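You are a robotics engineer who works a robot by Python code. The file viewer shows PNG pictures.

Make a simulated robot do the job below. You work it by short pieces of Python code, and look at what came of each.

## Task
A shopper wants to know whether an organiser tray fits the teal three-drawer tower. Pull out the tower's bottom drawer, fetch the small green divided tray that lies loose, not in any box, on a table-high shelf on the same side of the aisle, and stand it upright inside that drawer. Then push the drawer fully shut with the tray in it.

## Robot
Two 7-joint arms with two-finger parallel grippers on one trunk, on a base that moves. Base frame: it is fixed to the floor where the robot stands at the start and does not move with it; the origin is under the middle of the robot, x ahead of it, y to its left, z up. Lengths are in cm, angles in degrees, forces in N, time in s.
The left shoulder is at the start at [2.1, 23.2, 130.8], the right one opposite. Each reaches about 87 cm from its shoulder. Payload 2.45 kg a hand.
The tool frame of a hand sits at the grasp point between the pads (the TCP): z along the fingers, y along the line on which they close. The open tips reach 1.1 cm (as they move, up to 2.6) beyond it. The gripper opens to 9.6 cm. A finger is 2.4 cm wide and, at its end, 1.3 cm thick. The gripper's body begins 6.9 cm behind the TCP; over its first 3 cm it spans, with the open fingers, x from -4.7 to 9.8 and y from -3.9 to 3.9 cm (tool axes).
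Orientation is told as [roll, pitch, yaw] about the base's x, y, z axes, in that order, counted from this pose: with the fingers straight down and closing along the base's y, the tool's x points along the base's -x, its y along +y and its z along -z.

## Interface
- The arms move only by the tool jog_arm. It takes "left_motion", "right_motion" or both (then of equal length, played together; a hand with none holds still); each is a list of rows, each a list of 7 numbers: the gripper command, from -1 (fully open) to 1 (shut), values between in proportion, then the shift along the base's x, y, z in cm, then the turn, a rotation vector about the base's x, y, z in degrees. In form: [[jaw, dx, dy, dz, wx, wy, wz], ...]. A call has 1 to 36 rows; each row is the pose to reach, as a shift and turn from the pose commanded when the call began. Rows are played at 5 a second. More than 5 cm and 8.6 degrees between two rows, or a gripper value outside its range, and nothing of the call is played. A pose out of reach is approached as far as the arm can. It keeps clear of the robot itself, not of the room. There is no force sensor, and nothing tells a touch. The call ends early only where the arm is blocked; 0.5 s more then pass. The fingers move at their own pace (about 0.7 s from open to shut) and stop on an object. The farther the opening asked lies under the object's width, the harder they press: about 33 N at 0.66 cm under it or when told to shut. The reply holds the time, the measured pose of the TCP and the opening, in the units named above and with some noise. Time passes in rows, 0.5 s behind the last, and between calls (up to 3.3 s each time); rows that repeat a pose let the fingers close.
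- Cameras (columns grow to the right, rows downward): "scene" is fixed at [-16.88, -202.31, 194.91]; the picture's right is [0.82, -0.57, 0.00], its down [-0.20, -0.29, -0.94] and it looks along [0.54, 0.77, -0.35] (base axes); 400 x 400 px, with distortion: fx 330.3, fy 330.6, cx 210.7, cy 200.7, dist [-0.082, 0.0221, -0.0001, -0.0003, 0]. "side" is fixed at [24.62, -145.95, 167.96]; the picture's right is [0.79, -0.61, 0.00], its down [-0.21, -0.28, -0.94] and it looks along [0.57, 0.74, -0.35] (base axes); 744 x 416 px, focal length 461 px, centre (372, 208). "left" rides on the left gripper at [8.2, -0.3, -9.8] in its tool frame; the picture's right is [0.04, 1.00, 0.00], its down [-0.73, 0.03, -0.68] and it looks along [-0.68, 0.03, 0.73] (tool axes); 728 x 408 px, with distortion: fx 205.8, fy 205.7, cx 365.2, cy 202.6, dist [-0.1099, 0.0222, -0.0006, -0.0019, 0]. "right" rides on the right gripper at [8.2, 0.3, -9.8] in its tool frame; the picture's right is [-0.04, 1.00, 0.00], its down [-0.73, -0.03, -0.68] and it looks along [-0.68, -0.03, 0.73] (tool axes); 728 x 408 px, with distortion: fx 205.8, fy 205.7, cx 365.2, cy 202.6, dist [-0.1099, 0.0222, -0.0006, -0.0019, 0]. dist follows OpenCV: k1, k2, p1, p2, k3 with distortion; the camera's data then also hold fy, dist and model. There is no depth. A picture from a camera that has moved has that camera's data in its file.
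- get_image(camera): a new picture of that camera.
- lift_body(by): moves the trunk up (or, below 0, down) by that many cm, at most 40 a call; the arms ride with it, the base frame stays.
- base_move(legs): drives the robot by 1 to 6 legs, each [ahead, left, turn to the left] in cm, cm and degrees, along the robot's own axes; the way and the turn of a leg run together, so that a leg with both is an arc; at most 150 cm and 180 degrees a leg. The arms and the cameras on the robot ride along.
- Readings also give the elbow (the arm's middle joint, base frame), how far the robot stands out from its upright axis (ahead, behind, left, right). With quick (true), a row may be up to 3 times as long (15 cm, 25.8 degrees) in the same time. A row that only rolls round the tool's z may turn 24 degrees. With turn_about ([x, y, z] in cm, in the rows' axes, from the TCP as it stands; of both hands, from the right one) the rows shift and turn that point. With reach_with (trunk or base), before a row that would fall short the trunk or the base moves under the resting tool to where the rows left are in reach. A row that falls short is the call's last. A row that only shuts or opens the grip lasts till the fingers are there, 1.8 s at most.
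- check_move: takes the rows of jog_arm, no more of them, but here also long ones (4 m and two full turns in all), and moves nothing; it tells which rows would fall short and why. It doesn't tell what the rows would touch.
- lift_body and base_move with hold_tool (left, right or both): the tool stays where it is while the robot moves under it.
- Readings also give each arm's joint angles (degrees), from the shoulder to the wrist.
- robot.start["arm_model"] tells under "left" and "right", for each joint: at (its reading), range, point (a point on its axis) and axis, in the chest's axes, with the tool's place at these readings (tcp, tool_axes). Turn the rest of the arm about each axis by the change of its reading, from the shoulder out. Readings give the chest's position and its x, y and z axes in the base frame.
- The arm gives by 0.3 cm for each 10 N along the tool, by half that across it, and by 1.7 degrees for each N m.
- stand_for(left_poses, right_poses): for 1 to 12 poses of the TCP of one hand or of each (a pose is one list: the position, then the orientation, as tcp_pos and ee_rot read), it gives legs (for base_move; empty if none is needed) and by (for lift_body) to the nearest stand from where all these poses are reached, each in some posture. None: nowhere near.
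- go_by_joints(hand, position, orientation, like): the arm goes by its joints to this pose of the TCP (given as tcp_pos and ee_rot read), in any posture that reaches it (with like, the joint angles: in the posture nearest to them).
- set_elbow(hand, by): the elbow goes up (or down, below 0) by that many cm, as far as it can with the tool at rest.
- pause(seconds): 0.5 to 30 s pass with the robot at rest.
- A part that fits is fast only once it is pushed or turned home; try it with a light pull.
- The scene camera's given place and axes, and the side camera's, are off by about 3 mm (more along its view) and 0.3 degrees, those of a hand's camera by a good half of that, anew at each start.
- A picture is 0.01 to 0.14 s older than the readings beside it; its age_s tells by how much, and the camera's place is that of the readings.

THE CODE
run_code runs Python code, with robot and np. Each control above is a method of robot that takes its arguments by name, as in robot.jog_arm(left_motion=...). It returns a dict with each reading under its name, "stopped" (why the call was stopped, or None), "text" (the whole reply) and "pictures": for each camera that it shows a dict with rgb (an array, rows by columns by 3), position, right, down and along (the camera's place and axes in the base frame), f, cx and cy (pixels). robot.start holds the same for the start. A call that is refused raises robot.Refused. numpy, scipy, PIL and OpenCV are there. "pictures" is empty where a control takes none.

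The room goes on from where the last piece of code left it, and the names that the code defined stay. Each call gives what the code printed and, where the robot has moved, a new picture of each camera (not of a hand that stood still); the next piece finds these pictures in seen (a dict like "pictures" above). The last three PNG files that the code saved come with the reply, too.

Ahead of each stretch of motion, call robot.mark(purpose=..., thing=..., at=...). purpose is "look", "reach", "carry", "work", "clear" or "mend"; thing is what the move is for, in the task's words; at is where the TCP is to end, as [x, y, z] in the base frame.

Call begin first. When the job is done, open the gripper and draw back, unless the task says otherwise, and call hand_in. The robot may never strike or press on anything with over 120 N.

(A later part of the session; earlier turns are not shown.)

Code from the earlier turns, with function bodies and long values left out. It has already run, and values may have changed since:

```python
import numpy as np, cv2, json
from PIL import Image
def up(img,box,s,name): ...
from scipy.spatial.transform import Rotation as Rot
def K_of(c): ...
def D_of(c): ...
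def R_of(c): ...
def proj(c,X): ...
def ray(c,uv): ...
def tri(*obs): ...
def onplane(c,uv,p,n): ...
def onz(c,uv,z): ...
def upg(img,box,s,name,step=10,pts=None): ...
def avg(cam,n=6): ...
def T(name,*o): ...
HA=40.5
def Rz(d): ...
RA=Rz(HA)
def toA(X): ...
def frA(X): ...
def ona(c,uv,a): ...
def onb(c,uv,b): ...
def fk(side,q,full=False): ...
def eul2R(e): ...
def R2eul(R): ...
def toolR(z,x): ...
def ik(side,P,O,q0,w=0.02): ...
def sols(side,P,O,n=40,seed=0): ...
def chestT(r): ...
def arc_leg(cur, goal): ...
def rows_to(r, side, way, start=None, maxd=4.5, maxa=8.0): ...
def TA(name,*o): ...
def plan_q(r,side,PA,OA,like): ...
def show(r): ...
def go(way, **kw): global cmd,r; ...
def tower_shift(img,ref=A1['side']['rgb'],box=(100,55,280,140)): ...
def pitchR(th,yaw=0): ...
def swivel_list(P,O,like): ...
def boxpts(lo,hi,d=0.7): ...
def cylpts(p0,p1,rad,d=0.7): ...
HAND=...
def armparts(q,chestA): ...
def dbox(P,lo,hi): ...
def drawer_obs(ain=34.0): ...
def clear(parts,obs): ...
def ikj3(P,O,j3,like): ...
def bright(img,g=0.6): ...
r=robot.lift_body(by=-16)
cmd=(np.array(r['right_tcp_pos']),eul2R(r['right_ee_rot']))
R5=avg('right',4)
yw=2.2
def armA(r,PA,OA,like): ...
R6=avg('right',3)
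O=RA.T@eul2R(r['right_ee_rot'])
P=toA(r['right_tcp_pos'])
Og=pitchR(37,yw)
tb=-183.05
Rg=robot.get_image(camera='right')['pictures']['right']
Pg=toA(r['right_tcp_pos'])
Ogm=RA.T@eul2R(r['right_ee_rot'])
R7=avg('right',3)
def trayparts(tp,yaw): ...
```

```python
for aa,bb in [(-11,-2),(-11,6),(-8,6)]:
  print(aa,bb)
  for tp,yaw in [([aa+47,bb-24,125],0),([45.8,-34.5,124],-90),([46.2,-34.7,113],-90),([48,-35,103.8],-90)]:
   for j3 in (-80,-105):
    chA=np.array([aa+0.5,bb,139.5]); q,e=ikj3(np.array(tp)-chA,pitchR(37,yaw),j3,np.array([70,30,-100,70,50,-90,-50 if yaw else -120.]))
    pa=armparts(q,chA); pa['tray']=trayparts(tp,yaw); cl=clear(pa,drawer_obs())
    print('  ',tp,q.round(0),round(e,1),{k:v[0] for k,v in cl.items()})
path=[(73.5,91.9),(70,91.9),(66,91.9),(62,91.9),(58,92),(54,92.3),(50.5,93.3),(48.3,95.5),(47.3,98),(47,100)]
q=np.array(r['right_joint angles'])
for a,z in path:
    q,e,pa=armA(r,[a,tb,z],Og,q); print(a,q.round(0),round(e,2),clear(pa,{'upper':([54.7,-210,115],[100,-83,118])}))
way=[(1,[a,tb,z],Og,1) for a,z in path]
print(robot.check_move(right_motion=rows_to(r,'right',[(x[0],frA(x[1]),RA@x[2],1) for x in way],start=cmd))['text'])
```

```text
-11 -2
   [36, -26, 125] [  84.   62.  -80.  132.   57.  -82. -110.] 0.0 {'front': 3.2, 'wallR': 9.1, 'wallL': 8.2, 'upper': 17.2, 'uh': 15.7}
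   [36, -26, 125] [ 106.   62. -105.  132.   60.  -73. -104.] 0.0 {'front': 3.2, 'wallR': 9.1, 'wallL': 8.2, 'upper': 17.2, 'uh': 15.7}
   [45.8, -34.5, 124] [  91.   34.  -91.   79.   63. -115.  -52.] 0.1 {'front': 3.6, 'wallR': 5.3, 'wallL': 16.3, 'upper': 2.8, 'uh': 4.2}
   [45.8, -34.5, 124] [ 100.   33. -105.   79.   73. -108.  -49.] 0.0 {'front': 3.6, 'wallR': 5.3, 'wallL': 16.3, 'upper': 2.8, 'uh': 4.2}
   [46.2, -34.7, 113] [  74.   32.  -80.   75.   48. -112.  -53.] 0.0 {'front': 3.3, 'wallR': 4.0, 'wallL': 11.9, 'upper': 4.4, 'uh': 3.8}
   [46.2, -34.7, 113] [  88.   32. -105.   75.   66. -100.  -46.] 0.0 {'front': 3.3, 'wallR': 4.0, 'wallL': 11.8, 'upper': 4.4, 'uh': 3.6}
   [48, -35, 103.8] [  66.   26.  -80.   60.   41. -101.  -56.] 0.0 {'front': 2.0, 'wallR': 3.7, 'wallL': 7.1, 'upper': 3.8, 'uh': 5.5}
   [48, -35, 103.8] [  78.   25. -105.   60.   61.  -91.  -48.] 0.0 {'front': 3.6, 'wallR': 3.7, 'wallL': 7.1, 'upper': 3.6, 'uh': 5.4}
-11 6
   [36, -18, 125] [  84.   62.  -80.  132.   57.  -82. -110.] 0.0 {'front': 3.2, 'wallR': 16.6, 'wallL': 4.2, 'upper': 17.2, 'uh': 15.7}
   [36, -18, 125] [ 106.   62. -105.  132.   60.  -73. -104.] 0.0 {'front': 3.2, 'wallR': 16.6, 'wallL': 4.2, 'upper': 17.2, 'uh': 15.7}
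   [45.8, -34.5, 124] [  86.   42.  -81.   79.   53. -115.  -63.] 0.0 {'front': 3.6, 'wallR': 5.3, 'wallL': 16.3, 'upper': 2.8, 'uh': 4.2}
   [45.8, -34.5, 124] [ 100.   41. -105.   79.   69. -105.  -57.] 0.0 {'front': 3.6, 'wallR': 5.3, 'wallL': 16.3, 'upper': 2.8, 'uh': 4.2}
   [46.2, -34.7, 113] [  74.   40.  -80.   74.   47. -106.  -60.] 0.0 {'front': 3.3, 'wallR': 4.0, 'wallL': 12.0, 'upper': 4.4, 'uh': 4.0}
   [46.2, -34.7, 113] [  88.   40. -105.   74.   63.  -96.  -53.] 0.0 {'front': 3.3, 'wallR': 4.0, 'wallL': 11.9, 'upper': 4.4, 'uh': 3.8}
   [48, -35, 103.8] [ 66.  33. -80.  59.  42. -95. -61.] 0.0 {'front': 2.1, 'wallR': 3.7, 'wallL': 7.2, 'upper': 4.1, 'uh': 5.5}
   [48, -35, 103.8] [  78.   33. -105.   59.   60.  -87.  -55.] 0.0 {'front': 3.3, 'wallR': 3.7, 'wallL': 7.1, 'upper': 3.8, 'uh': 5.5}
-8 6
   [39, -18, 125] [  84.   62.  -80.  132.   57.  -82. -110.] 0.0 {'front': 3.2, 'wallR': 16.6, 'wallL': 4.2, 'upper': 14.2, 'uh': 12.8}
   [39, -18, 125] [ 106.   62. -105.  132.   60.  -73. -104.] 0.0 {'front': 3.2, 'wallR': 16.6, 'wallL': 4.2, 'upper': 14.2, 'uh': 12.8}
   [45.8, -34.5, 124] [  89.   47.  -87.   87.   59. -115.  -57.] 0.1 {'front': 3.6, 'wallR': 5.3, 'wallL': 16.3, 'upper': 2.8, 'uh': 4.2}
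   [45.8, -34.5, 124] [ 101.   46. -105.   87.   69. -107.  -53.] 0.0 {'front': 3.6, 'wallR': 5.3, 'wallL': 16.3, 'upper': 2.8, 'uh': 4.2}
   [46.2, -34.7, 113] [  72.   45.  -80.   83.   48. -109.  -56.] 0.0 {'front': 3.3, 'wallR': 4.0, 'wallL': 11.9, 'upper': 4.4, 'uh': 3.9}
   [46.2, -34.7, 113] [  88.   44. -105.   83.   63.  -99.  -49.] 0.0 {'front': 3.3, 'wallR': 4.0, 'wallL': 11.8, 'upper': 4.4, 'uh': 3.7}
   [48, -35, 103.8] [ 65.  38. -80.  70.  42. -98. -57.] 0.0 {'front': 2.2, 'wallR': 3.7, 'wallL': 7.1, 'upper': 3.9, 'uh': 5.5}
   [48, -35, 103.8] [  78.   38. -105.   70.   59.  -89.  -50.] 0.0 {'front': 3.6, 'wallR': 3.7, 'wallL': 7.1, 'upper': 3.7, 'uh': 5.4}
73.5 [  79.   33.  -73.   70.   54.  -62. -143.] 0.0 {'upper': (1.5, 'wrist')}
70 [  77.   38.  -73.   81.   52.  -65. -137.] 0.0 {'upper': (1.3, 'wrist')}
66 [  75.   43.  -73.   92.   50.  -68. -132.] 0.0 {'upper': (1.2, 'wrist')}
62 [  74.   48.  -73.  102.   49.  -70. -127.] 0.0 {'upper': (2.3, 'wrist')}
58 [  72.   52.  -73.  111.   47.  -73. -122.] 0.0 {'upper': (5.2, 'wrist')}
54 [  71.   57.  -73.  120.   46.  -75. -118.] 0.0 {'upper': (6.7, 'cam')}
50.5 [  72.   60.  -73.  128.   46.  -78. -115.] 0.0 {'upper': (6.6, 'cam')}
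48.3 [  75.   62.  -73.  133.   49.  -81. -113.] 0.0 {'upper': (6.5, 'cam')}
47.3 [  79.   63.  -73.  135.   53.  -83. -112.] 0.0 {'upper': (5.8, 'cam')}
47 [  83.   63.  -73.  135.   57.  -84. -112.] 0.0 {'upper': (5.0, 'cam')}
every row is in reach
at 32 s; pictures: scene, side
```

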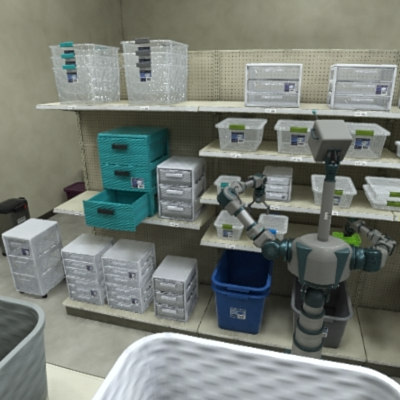

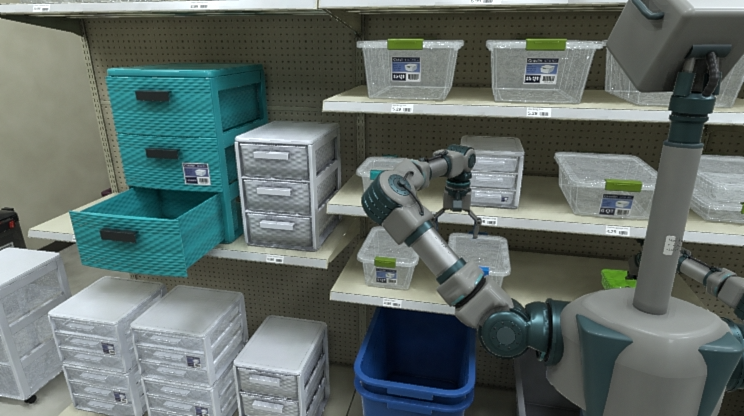

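```python
path=[(73.8,91.7,38),(70.3,91.65,38.5),(66.3,91.65,38.5),(62.3,91.7,38.5),(58.2,91.9,38),(54.2,92.3,37),(50.6,93.3,37),(48.5,95.5,37),(47.5,98,37),(47.2,100.3,37)]
way=[(1,[a,tb,z],pitchR(th,yw*min(1,(a-47.2)/15)),1) for a,z,th in path]
go(way); print(r['stands out'])
```

```text
t 35.5 stopped None
R tcp A [  47.25 -182.73  100.21] z [ 0.61 -0.   -0.8 ] x [0.8  0.   0.61] open 0.33
q [79.0, 61.7, -68.6, 135.3, 55.7, -87.9, -110.8] elbow [  21.78 -211.56  111.02] robot [  -0.02 -159.12] 40.0 chest z 114.68 [-31.4, 25.3]
[]
[49.5, 31.3, 56.5, 59.1]
at 36 s; pictures: scene, right, side
```

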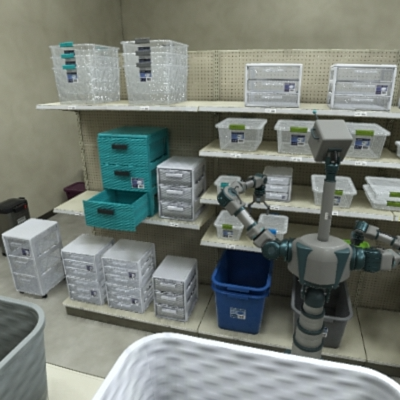

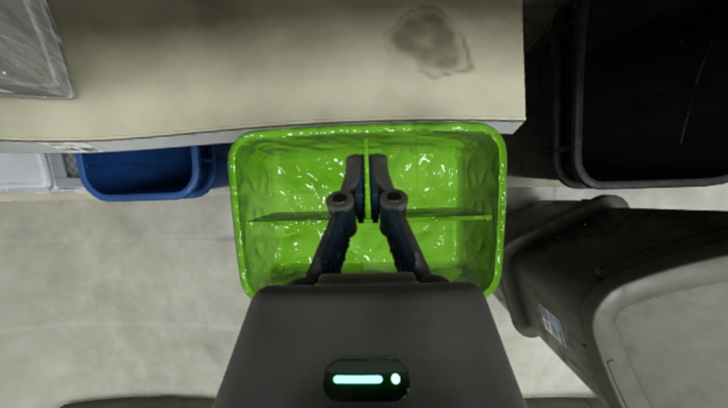

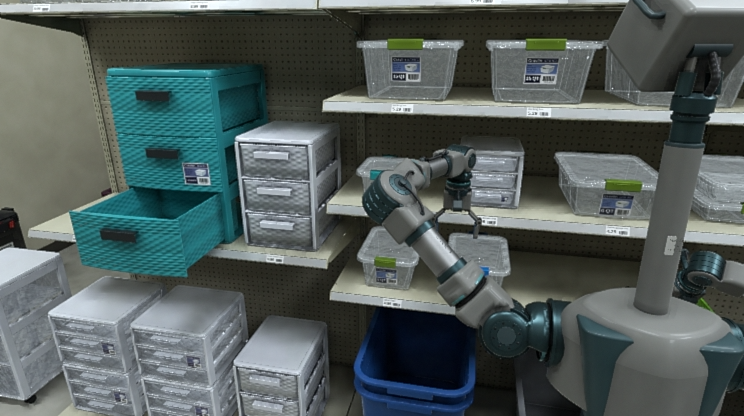

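```python
r=robot.lift_body(by=24.8); show(r)
assert r['stopped'] is None and r['right_tcp_pos'][2]>124
cur=r['robot x, y, heading']
m=frA([-10,-80,0]); g=frA([-10,3,0])
legs=[arc_leg(cur,[m[0],m[1],HA]),arc_leg([m[0],m[1],HA],[g[0],g[1],HA])]; print(legs)
r=robot.base_move(legs=legs); show(r); print(r['stands out'],r['chest axes'])
```

```text
t 39.0 stopped None
R tcp A [  47.25 -182.94  125.01] z [ 0.61 -0.   -0.8 ] x [0.8  0.   0.61] open 0.33
q [68.9, 59.3, -61.3, 132.8, 54.2, -90.1, -114.4] elbow [  20.92 -210.75  133.66] robot [  -0.01 -159.12] 40.0 chest z 139.18 [-56.2, 0.5]
[[-10.334682423188069, 79.07249901424655, 0.5], [-3.327711799505342e-15, 83.00000000000001, 0.0]]
t 47.9 stopped None
R tcp A [ 37.16 -20.99 124.92] z [ 0.61  0.01 -0.8 ] x [0.8  0.01 0.61] open 0.33
q [69.0, 59.3, -61.3, 132.7, 54.3, -90.1, -114.5] elbow [ 11.2  -48.98 133.69] robot [-9.72  1.88] 40.7 chest z 139.27 [-56.1, 0.6]
[49.5, 31.2, 55.7, 58.6] [[0.7589, 0.6512, -0.0025], [-0.6512, 0.7589, -0.0004], [0.0016, 0.002, 1.0]]
at 48 s; pictures: scene, right, left, side
```

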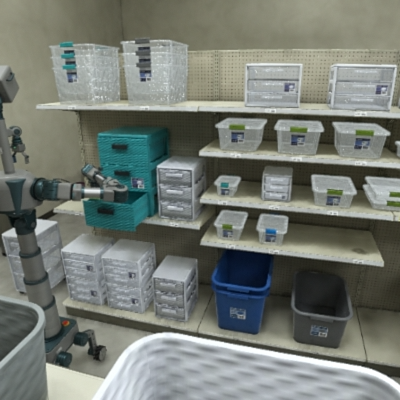

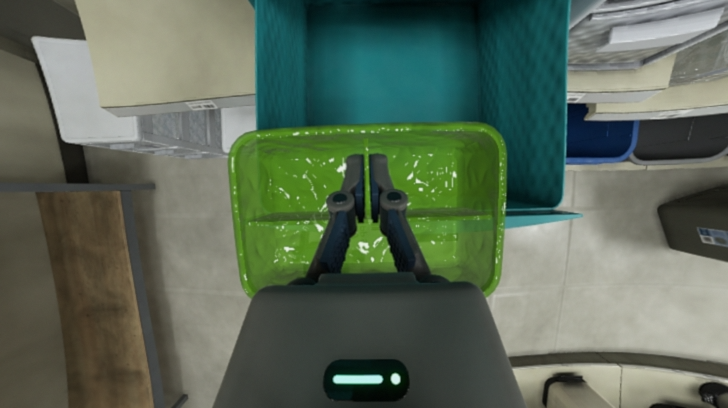

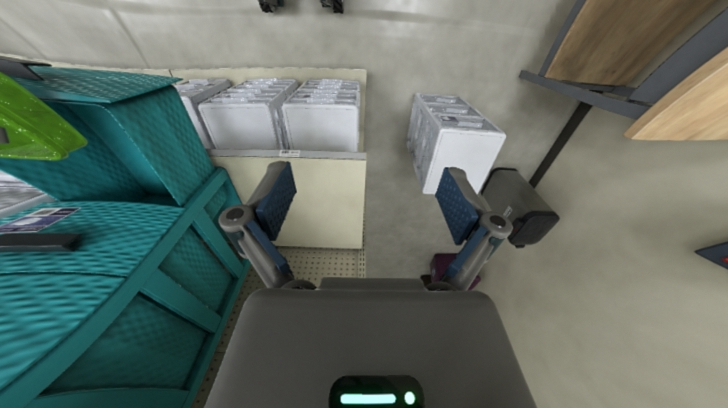

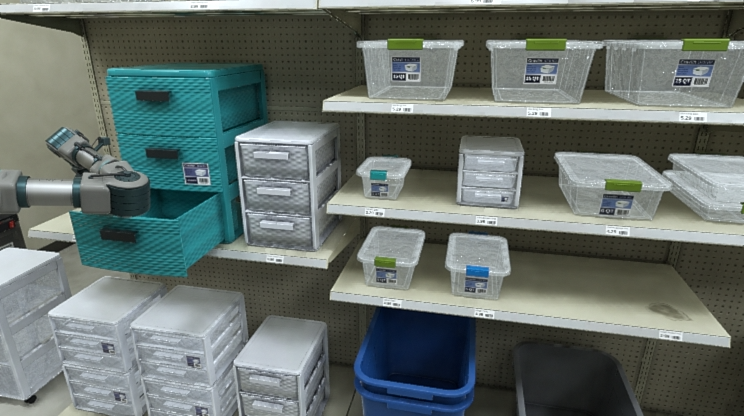

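```python
R8=avg('right',3); L8=avg('left',3)
def edgepts(p0,p1,n=12): return np.linspace(p0,p1,n)
model=np.vstack([edgepts([34,-7.4,117.4],[34,-45.2,117.4]),edgepts([34,-10,116.3],[59,-10,116.3]),edgepts([34,-43,116.3],[59,-43,116.3]),edgepts([34,-11,99.5],[75,-11,99.5]),edgepts([34,-42,99.5],[75,-42,99.5])])
upg(bright(R8['rgb'],0.7),(230,0,610,240),3,'a.png',pts=proj(R8,frA(model)))
upg(bright(L8['rgb'],0.7),(0,50,260,270),4,'b.png',pts=proj(L8,frA(model)))
print(toA(R8['position']))
```

```text
[ 37.7  -21.41 137.83]
at 48 s; pictures: a.png, b.png
```

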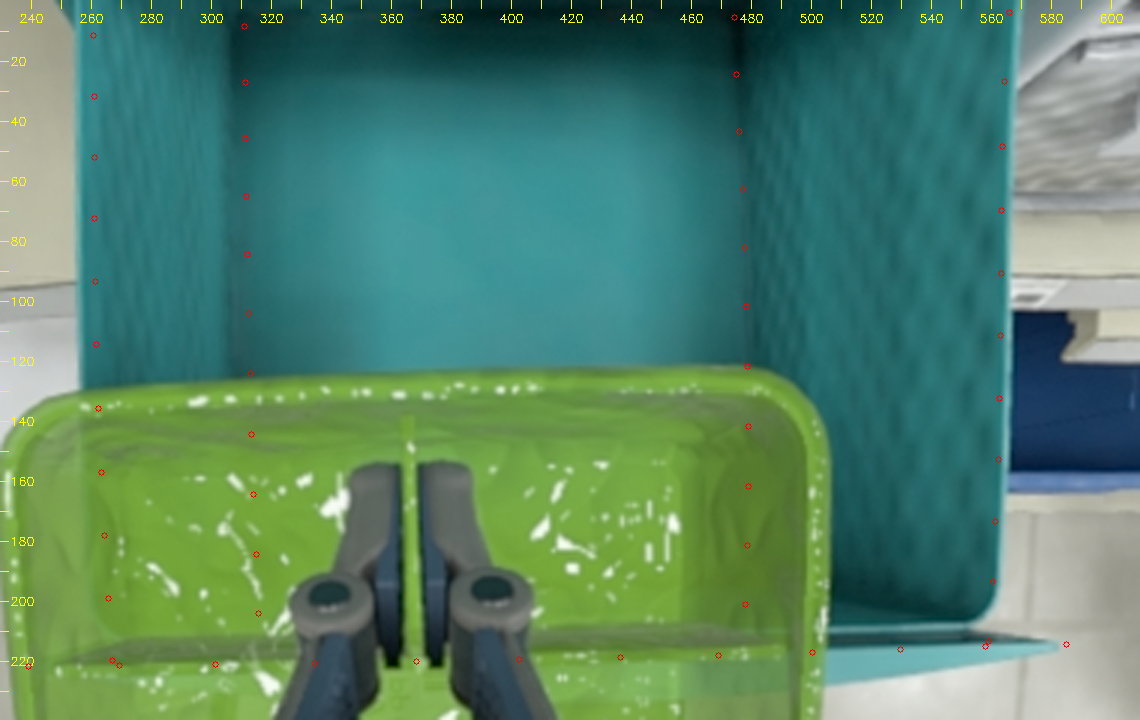

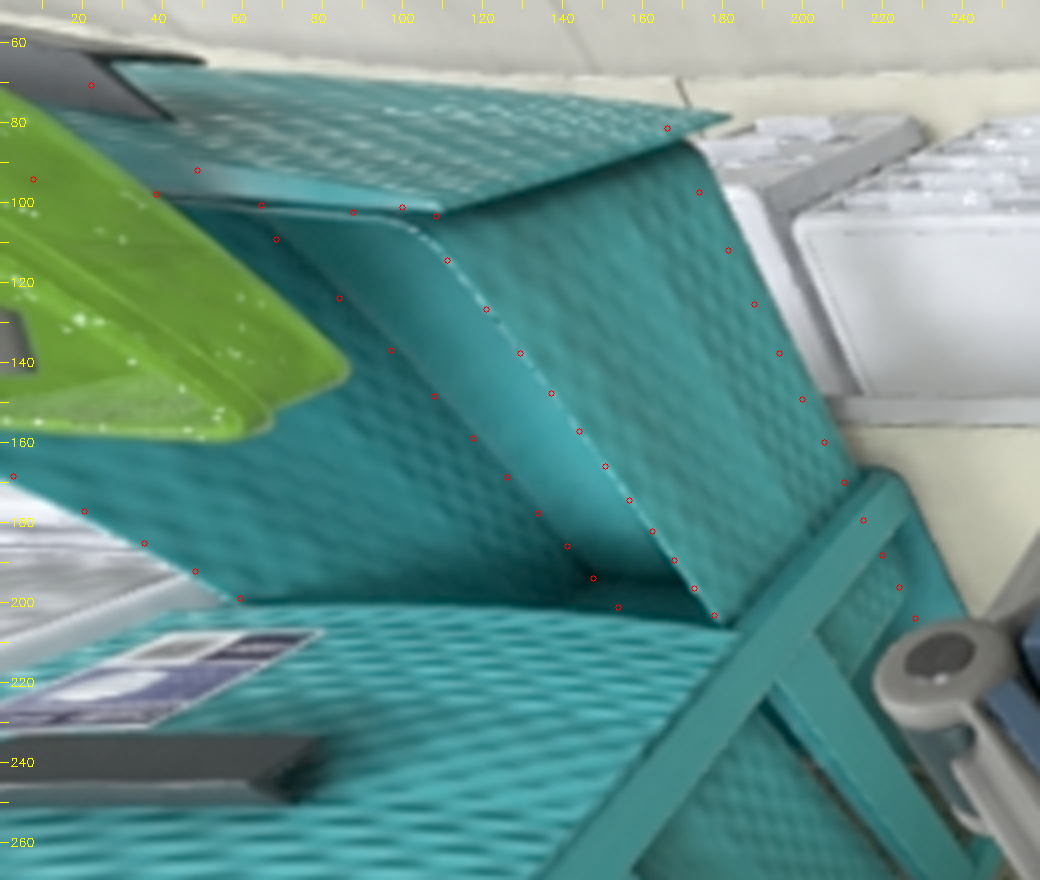

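```python
def line_bz(obs):
    # line parallel to a: solve b,z
    A_=[];y=[]
    for c,uv in obs:
        o,d=ray(c,uv); o=toA(o); d=toA(d); n=np.array([d[2],-d[1]]); n/=np.linalg.norm(n); A_.append(n); y.append(n@o[1:])
    return np.linalg.lstsq(np.array(A_),np.array(y),rcond=None)[0]
print('floor right edge',line_bz([(R8,(479,90)),(R8,(480,115)),(L8,(110,147)),(L8,(130,169)),(L8,(85,121.5))]))
print('right top',line_bz([(R8,(565.5,100)),(R8,(564,170)),(L8,(20,177)),(L8,(50,195))]))
print('left top',line_bz([(R8,(256,60)),(R8,(256.5,110)),(L8,(130,138)),(L8,(160,177.5))]))
print('left bottom outer',line_bz([(R8,(305,60)),(R8,(306,110)),(L8,(190,122)),(L8,(205,152))]))
cmd=(np.array(r['right_tcp_pos']),eul2R(r['right_ee_rot']))
way=[(1,[45.8,-34,124],pitchR(37,-90))]
rows=rows_to(r,'right',[(x[0],frA(x[1]),RA@x[2]) for x in way],start=cmd); print(len(rows)); print(robot.check_move(right_motion=rows)['text'])
for j3 in (-100,-110):
    q,e,pa=armA(r,[45.8,-34,124],pitchR(37,-90),[100,40,j3,80,70,-105,-55]); print(q.round(1),e)
    q0=np.array(r['right_joint angles']); cp,cR=chestT(r)
    for s in np.linspace(0,1,6):
        p,o=fk('right',q0+(q-q0)*s); Ot=RA.T@cR@o@pitchR(37).T; print('   ',toA(cR@p+cp),Rot.from_matrix(Ot).as_euler('xyz',degrees=True))
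```

```text
floor right edge [-43.08  98.03]
right top [-43.32 116.3 ]
left top [ -9.57 116.53]
left bottom outer [-9.79 99.56]
12
every row is in reach
[  97.5   39.6 -100.    82.5   68.1 -110.1  -51.7] 2.7095924290432027e-14
    [ 36.8  -21.15 125.29] [ 0.14 -0.52  0.58]
    [ 39.49 -23.   123.11] [  2.09   6.37 -15.92]
    [ 41.66 -25.19 121.62] [  0.64  10.44 -33.64]
    [ 43.42 -27.8  121.11] [ -1.97  10.38 -52.35]
    [ 44.8  -30.78 121.85] [ -2.93   6.35 -71.21]
    [ 45.8 -34.  124. ] [  0.  -0. -90.]
[ 103.7   38.3 -110.    82.5   74.4 -105.   -49.9] 4.093232582977247e-14
    [ 36.8  -21.15 125.29] [ 0.14 -0.52  0.58]
    [ 39.21 -22.32 122.65] [  2.22   7.48 -14.94]
    [ 41.22 -24.14 120.84] [  0.26  12.18 -32.33]
    [ 42.99 -26.75 120.24] [ -3.    11.98 -51.25]
    [ 44.54 -30.1  121.21] [ -3.98   7.15 -70.56]
    [ 45.8 -34.  124. ] [  0.  -0. -90.]
at 48 s; pictures: scene, side
```

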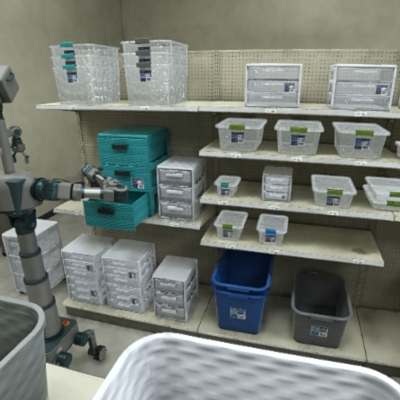

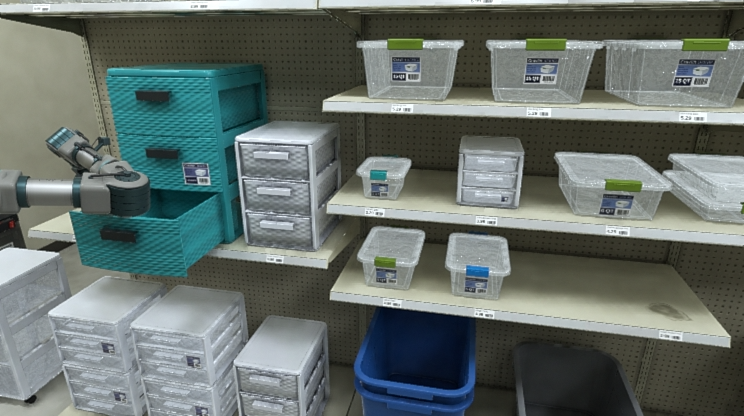

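```python
robot.mark(purpose='carry',thing='small green divided tray, into the bottom drawer',at=frA([48,-34.5,103.7]).tolist())
Op=pitchR(37,-90)
go([(1,[45.9,-34,123],Op)])
def now_clear():
    cp,cR=chestT(r); Ra=RA.T@cR; ca=toA(cp); q=np.array(r['right_joint angles'])
    p,o=fk('right',q); off=toA(r['right_tcp_pos'])-(Ra@p+ca)
    pa={k:v@Ra.T+ca+off for k,v in armparts(q,np.zeros(3)).items()}
    return clear(pa,drawer_obs(34.5))
print(now_clear())
for j3 in (r['right_joint angles'][2],-100,-110,-120):
    q,e,pa=armA(r,[48,-34.5,103.5],Op,[78,35,j3,70,60,-90,-50]); print(q.round(0),clear(pa,drawer_obs(34.5)))
```

```text
t 50.8 stopped None
R tcp A [ 45.89 -34.01 122.99] z [ 0.  -0.6 -0.8] x [-0.  -0.8  0.6] open 0.33
q [90.9, 40.8, -90.6, 83.8, 61.8, -114.1, -53.0] elbow [ 20.17 -41.03 139.83] robot [-9.71  1.84] 40.7 chest z 139.31 [-56.1, 0.6]
[]
{'front': (10.7, 'fingers'), 'wallR': (12.3, 'fingers'), 'wallL': (18.4, 'body'), 'upper': (6.0, 'wrist'), 'uh': (5.9, 'body')}
[ 71.  32. -91.  64.  50. -96. -53.] {'front': (2.7, 'fore'), 'wallR': (5.6, 'cam'), 'wallL': (6.5, 'wrist'), 'upper': (3.8, 'wrist'), 'uh': (5.7, 'wrist')}
[  76.   31. -100.   64.   57.  -92.  -50.] {'front': (2.9, 'fore'), 'wallR': (5.6, 'cam'), 'wallL': (6.5, 'wrist'), 'upper': (3.7, 'wrist'), 'uh': (5.6, 'wrist')}
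[  81.   30. -110.   64.   64.  -88.  -48.] {'front': (3.2, 'fore'), 'wallR': (5.6, 'cam'), 'wallL': (6.5, 'wrist'), 'upper': (3.6, 'wrist'), 'uh': (5.6, 'wrist')}
[  86.   28. -120.   64.   71.  -84.  -46.] {'front': (3.7, 'fore'), 'wallR': (5.6, 'cam'), 'wallL': (6.5, 'wrist'), 'upper': (3.6, 'wrist'), 'uh': (5.6, 'wrist')}
at 51 s; pictures: scene, right, side
```

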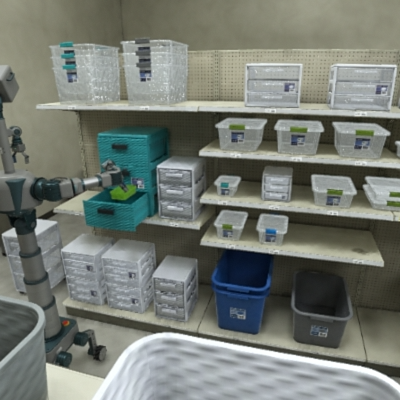

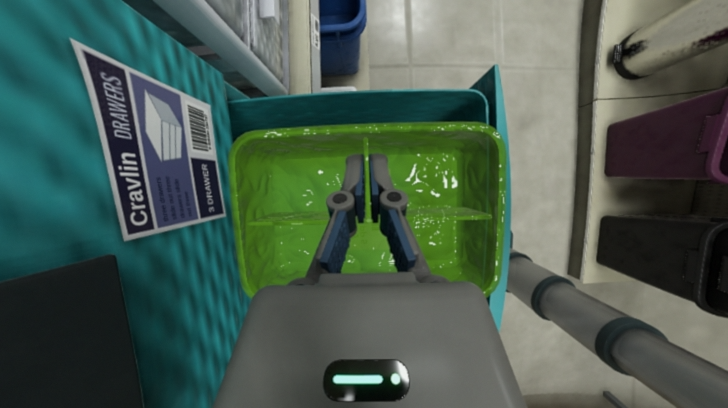

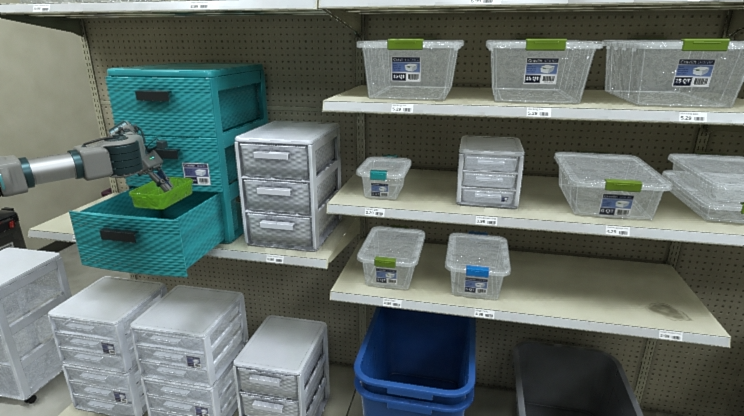

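```python
go([(1,[46.0,-33.9,121],Op,1),(1,[46.0,-33.8,118],Op,1),(1,[46.1,-33.7,115],Op,1),(1,[46.5,-33.6,112],Op,1),(1,[47.2,-33.5,109.6],Op,1),(1,[47.6,-33.5,108],Op,1)])
print(now_clear())
R9=avg('right',3); L9=avg('left',3); S9=avg('side',3)
upg(bright(R9['rgb'],0.6),(130,0,600,330),2,'a.png',step=20)
upg(bright(L9['rgb'],0.7),(0,30,260,270),4,'b.png')
upg(S9['rgb'],(0,130,260,290),4,'c.png')
for j3 in (r['right_joint angles'][2],):
    q,e,pa=armA(r,[48.2,-33.5,103.3],Op,[78,35,j3,70,60,-90,-50]); print(q.round(0),clear(pa,drawer_obs(34.5)))
```

```text
t 52.5 stopped None
R tcp A [ 47.49 -33.55 108.03] z [ 0.  -0.6 -0.8] x [-0.  -0.8  0.6] open 0.33
q [82.1, 34.4, -102.2, 72.5, 60.5, -96.5, -47.9] elbow [ 21.68 -37.96 134.8 ] robot [-9.71  1.84] 40.7 chest z 139.28 [-56.1, 0.6]
[]
{'front': (5.6, 'fore'), 'wallR': (8.0, 'cam'), 'wallL': (7.7, 'wrist'), 'upper': (4.2, 'wrist'), 'uh': (3.3, 'wrist')}
[  77.   30. -102.   63.   58.  -92.  -49.] {'front': (3.1, 'fore'), 'wallR': (6.6, 'cam'), 'wallL': (5.5, 'wrist'), 'upper': (3.5, 'wrist'), 'uh': (5.7, 'wrist')}
at 52 s; pictures: scene, right, side, a.png, b.png, c.png
```

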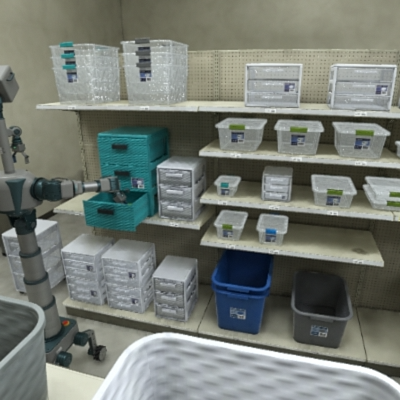

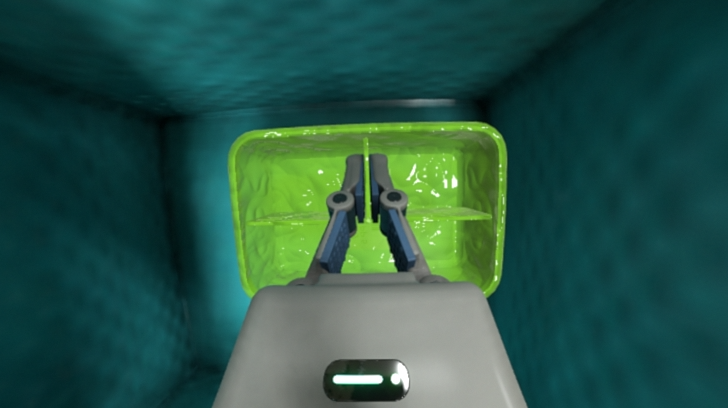

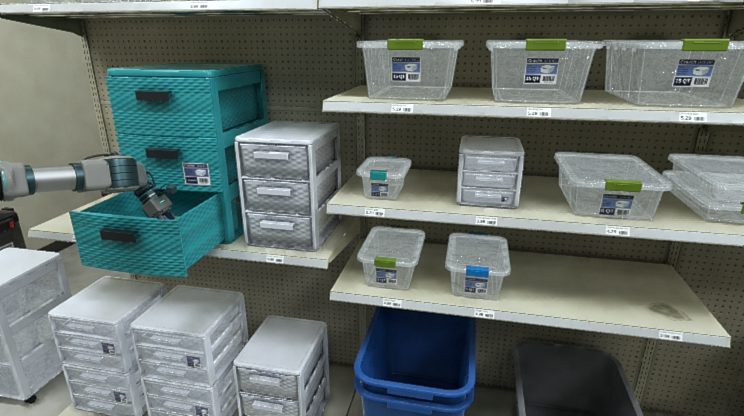

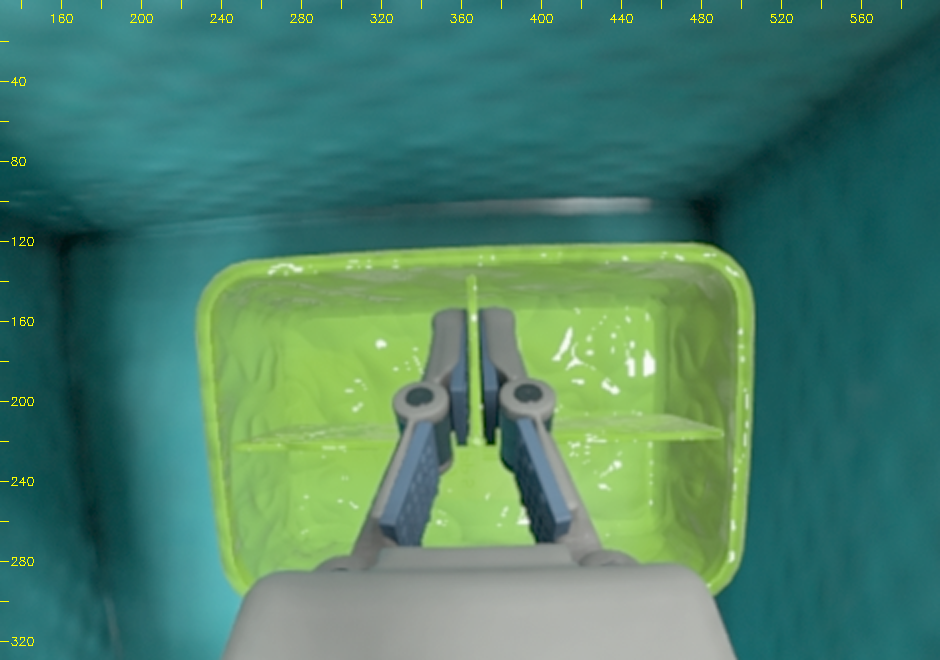

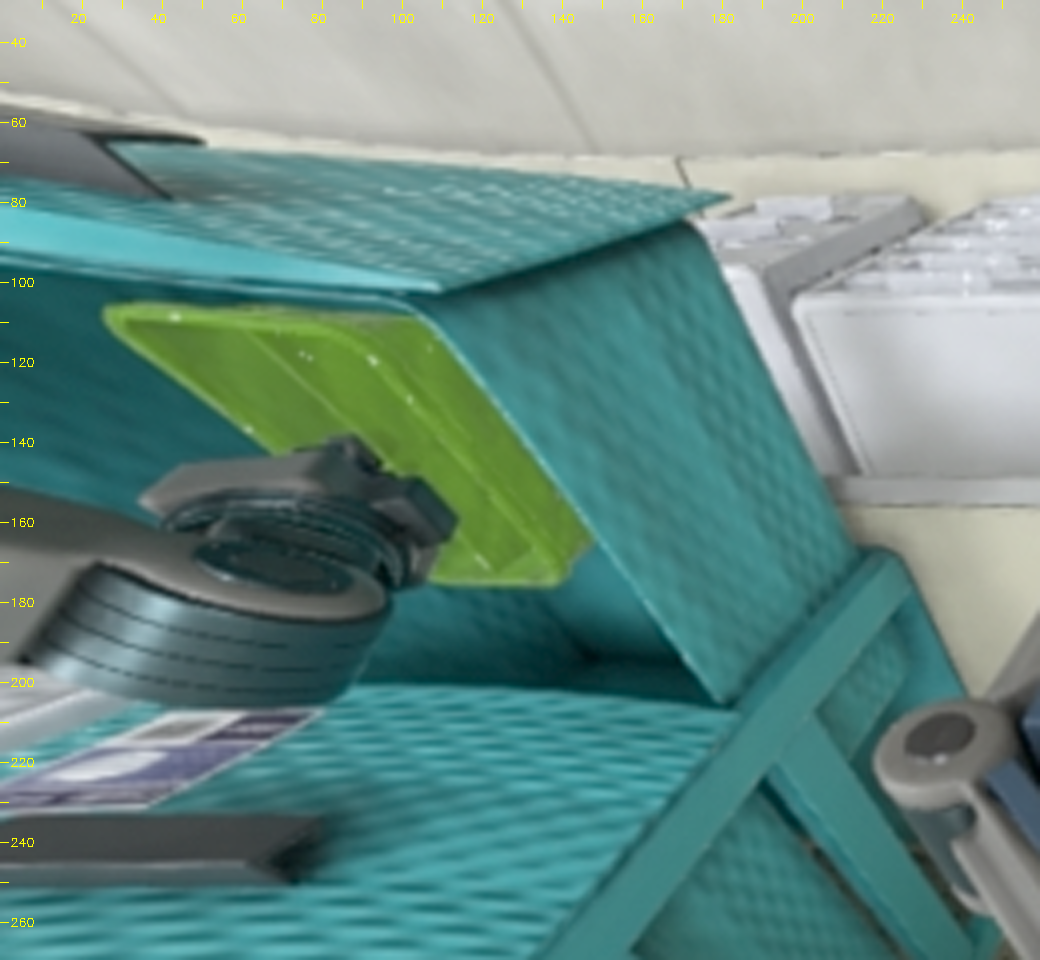

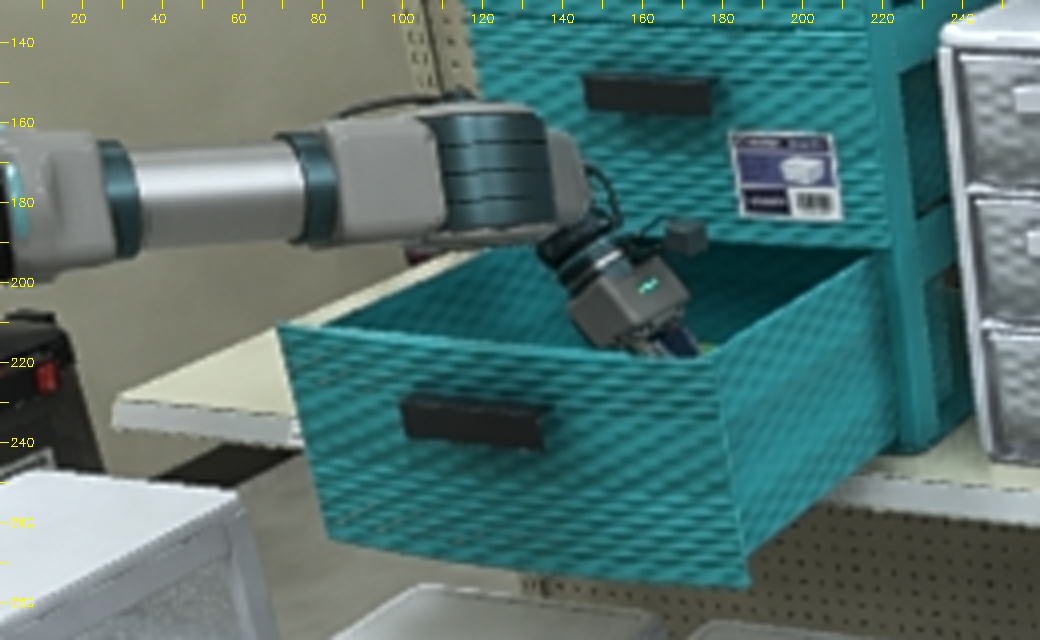

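```python
print('floor right edge',line_bz([(R9,(400,102.5)),(R9,(320,105.5)),(L8,(110,147)),(L8,(130,169)),(L8,(85,121.5))]))
print('outer bottom right',[onb(S9,uv,-43.0) for uv in [(187,268.5),(205,254),(221,241)]])
print('front bottom',[onb(S9,uv,-45.2) for uv in [(186.5,276)]],onb(S9,(177,219),-45.2))
print('outer left',[onb(L9,uv,-9.9) for uv in [(190,122),(205,152)]])
TA('far right floor corner',(R9,(162,118)),(L9,(147,193)))
TA('shelf label',(L9,(290,152.5)),(S9,(80,239.5)))
```

```text
floor right edge [-42.55  98.39]
outer bottom right [array([ 37.94, -43.  ,  99.66]), array([ 48.38, -43.  ,  99.71]), array([ 58.89, -43.  ,  99.8 ])]
front bottom [array([ 34.16, -45.2 ,  99.28])] [ 33.95 -45.2  118.14]
outer left [array([44.28, -9.9 , 99.9 ]), array([53.63, -9.9 , 99.77])]
far right floor corner [ 70.87 -42.44  99.32] [-0.25 -0.02  0.18 -1.06]
shelf label [56.15 14.66 95.66] [-0.5   1.1  -0.77  1.1 ]
at 52 s; pictures: none, as the robot has not moved
```

```python
go([(1,[47.9,-33.5,106.3],Op,1),(1,[48.0,-33.5,105.0],Op,1),(1,[48.0,-33.5,104.3],Op,1),(1,[48.0,-33.5,103.95],Op,1)])
print(now_clear())
R10=avg('right',3); L10=avg('left',3); S10=avg('side',3); print(tower_shift(S10['rgb']))
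def ecc(a,b,box,mode=cv2.MOTION_TRANSLATION):
    x0,y0,x1,y1=box
    A=cv2.cvtColor(a[y0:y1,x0:x1],cv2.COLOR_RGB2GRAY).astype(np.float32); B=cv2.cvtColor(b[y0:y1,x0:x1],cv2.COLOR_RGB2GRAY).astype(np.float32)
    return cv2.findTransformECC(A,B,np.eye(2,3,dtype=np.float32),mode)[1][:,2]
print('tray in grip',ecc(R9['rgb'],R10['rgb'],(220,115,300,170)),ecc(R9['rgb'],R10['rgb'],(440,115,515,170)),ecc(R9['rgb'],R10['rgb'],(225,240,262,300)))
print('drawer',ecc(S9['rgb'],S10['rgb'],(70,222,190,280)))
upg(bright(R10['rgb'],0.6),(130,0,600,330),2,'a.png',step=20)
upg(bright(L10['rgb'],0.6),(0,80,200,230),5,'b.png')
```

```text
t 53.8 stopped None
R tcp A [ 47.94 -33.57 104.09] z [-0.  -0.6 -0.8] x [-0.  -0.8  0.6] open 0.33
q [78.5, 31.5, -103.7, 66.9, 59.6, -92.1, -47.7] elbow [ 22.39 -36.06 132.91] robot [-9.72  1.85] 40.7 chest z 139.54 [-56.1, 0.6]
[]
{'front': (3.3, 'fore'), 'wallR': (6.5, 'cam'), 'wallL': (5.9, 'wrist'), 'upper': (3.7, 'wrist'), 'uh': (5.3, 'wrist')}
[array([-0.02,  0.09], dtype=float32), array([ 0.03, -0.01], dtype=float32), array([0.02, 0.01], dtype=float32)]
tray in grip [-0.42  0.14] [-0.15 -0.21] [-0.09  0.12]
drawer [-0.03 -0.04]
at 54 s; pictures: scene, right, side, a.png, b.png
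```

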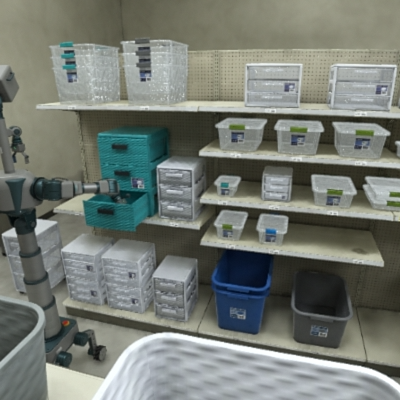

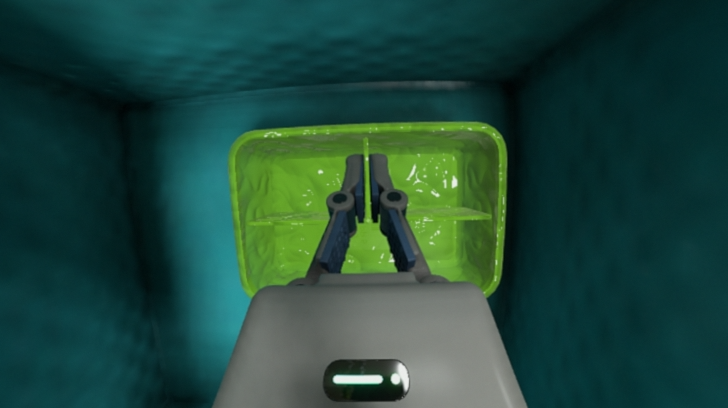

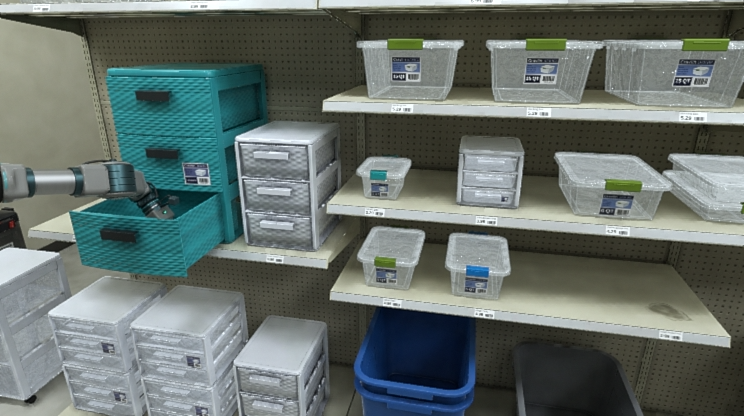

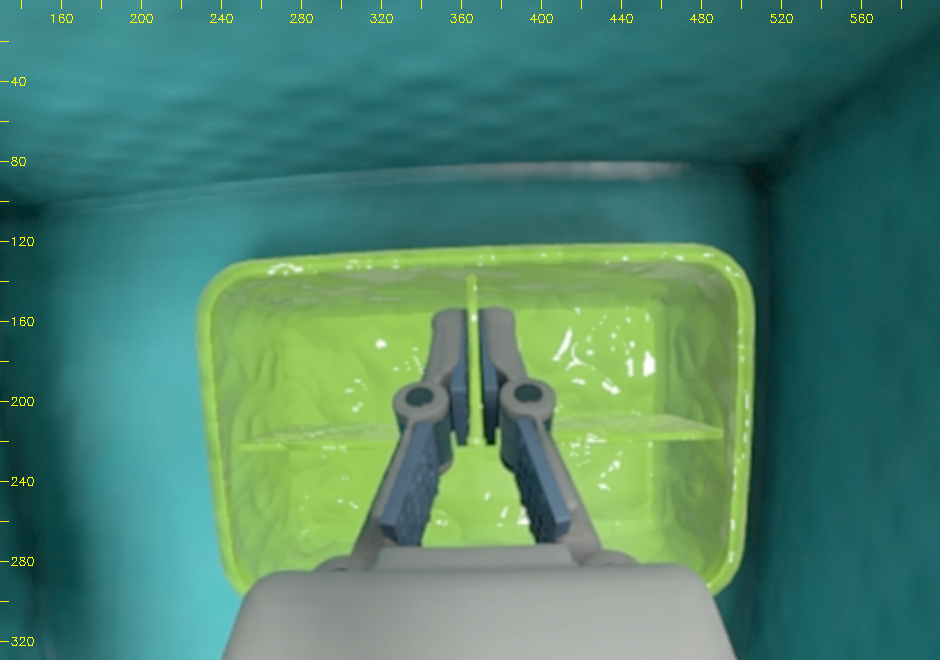

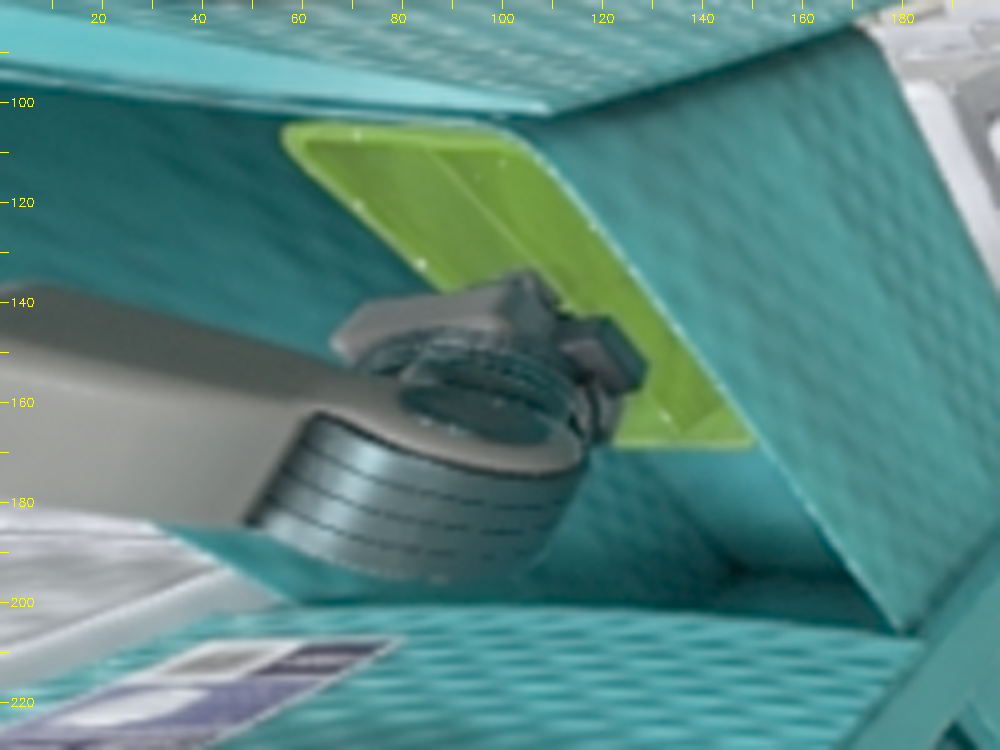

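```python
print(line_bz([(R9,(400,106)),(R10,(400,88.3))]),line_bz([(R9,(400,98.7)),(R10,(400,80.3))]))
print(line_bz([(R9,(400,106)),(R10,(400,88.3)),(R8,(474,100))]))
```

```text
[-40.57 102.86] [-41.53 102.  ]
[-42.99  96.53]
at 54 s; pictures: none, as the robot has not moved
```

```python
go([(1,[48.0,-33.5,103.65],Op,1)])
R11=avg('right',3)
print('tray in grip',ecc(R10['rgb'],R11['rgb'],(220,115,300,170)),ecc(R10['rgb'],R11['rgb'],(440,115,515,170)),ecc(R10['rgb'],R11['rgb'],(225,240,262,300)))
print('wall',ecc(R10['rgb'],R11['rgb'],(280,10,460,100)),ecc(R9['rgb'],R9['rgb'],(280,10,460,100)))
print(r['right_ee_rot'],toA(R10['position']),toA(R11['position']))
print(tower_shift(avg('side',3)['rgb']))
```

```text
t 54.3 stopped None
R tcp A [ 48.01 -33.54 103.87] z [ 0.  -0.6 -0.8] x [ 0.  -0.8  0.6] open 0.33
q [78.3, 31.3, -103.6, 66.5, 59.5, -91.8, -47.9] elbow [ 22.44 -36.46 132.69] robot [-9.71  1.84] 40.7 chest z 139.55 [-56.1, 0.6]
[]
tray in grip [-0.03  0.01] [ 0.   -0.03] [-0.03 -0.01]
wall [-0.19 -1.73] [-0.  0.]
[-0.1, 36.9, 130.6] [ 47.61 -34.32 116.84] [ 47.63 -34.21 116.57]
[array([0.05, 0.06], dtype=float32), array([ 0.01, -0.01], dtype=float32), array([0.08, 0.03], dtype=float32)]
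at 54 s; pictures: scene, side
```

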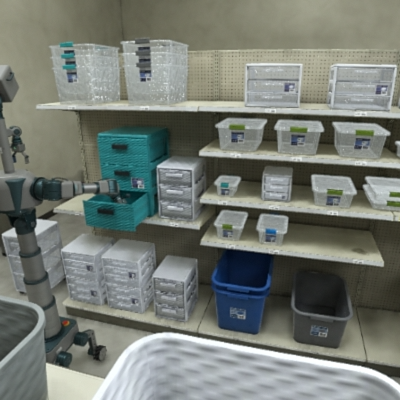

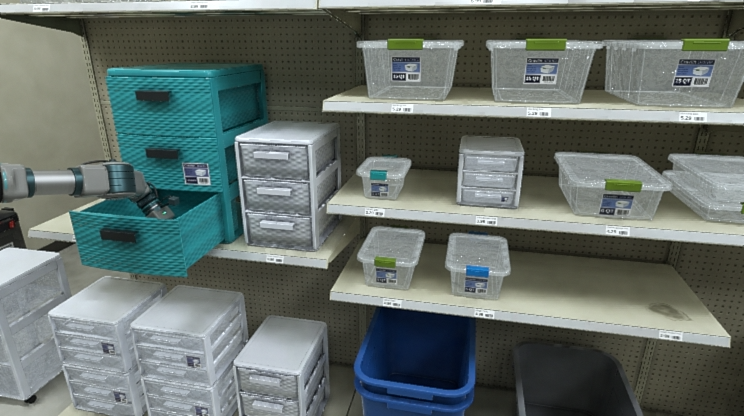

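```python
go([(1,[48.0,-33.5,103.25],Op,1)])
R12=avg('right',3)
print('tray in grip',ecc(R11['rgb'],R12['rgb'],(220,115,300,170)),ecc(R11['rgb'],R12['rgb'],(440,115,515,170)),ecc(R11['rgb'],R12['rgb'],(225,240,262,300)))
print('wall',ecc(R11['rgb'],R12['rgb'],(280,10,460,100)))
print(r['right_ee_rot'],toA(R12['position']))
print(tower_shift(avg('side',3)['rgb']))
```

```text
t 54.8 stopped None
R tcp A [ 48.   -33.54 103.87] z [ 0.  -0.6 -0.8] x [-0.  -0.8  0.6] open 0.33
q [78.1, 31.2, -103.5, 66.0, 59.4, -91.6, -48.1] elbow [ 22.14 -36.25 132.73] robot [-9.71  1.85] 40.7 chest z 139.4 [-56.1, 0.6]
[]
tray in grip [0.06 0.01] [0.07 0.  ] [ 0.04 -0.05]
wall [ 0.27 -0.04]
[-0.1, 36.8, 130.4] [ 47.6  -34.21 116.56]
[array([-0.04,  0.11], dtype=float32), array([ 0.01, -0.01], dtype=float32), array([ 0.02, -0.  ], dtype=float32)]
at 55 s; pictures: scene, side
```

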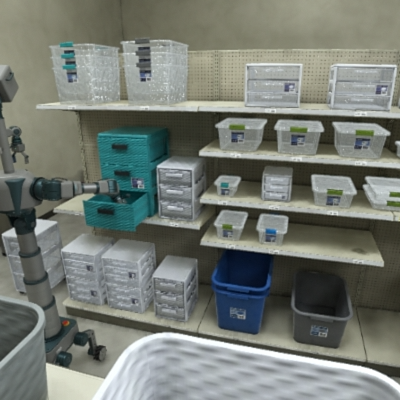

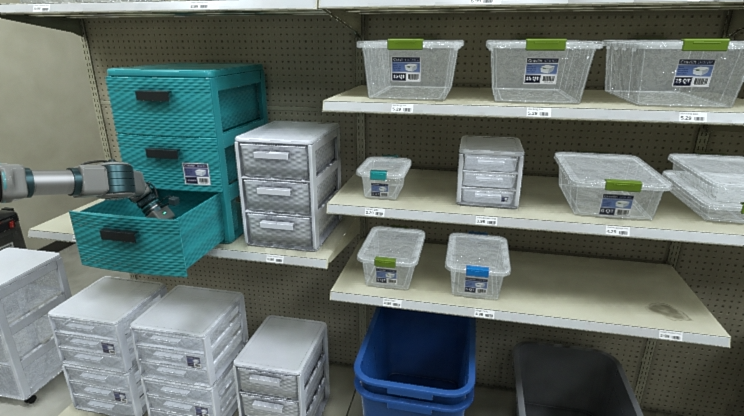

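```python
robot.mark(purpose='clear',thing='green tray, left standing in the bottom drawer',at=frA([44.5,-33.5,122.5]).tolist())
go([(0.8,[48.0,-33.5,103.65],Op,1),(0.45,[48.0,-33.5,103.65],Op,1),(0.45,[48.0,-33.4,104.6],Op,1),(0.45,[47.8,-33.2,107],Op,1),(0.45,[47.2,-33.2,110.8],Op,1),(0.45,[46.4,-33.4,115],Op,1),(0.45,[45.6,-33.7,119],Op,1),(0.45,[45,-34,122],Op,1)])
R13=avg('right',3); L13=avg('left',3); print(tower_shift(avg('side',3)['rgb']))
upg(bright(R13['rgb'],0.7),(200,60,540,300),3,'a.png',step=20)
upg(bright(L13['rgb'],0.6),(0,80,200,230),5,'b.png')
```

```text
t 57.1 stopped None
R tcp A [ 44.99 -34.23 122.16] z [ 0.  -0.6 -0.8] x [-0.  -0.8  0.6] open 2.62
q [100.1, 41.2, -105.6, 86.6, 71.0, -106.9, -48.2] elbow [ 19.73 -41.37 143.13] robot [-9.72  1.85] 40.7 chest z 139.0 [-56.1, 0.6]
[]
[array([-0.03,  0.14], dtype=float32), array([ 0.01, -0.02], dtype=float32), array([ 0.02, -0.01], dtype=float32)]
at 57 s; pictures: scene, right, side, a.png, b.png
```

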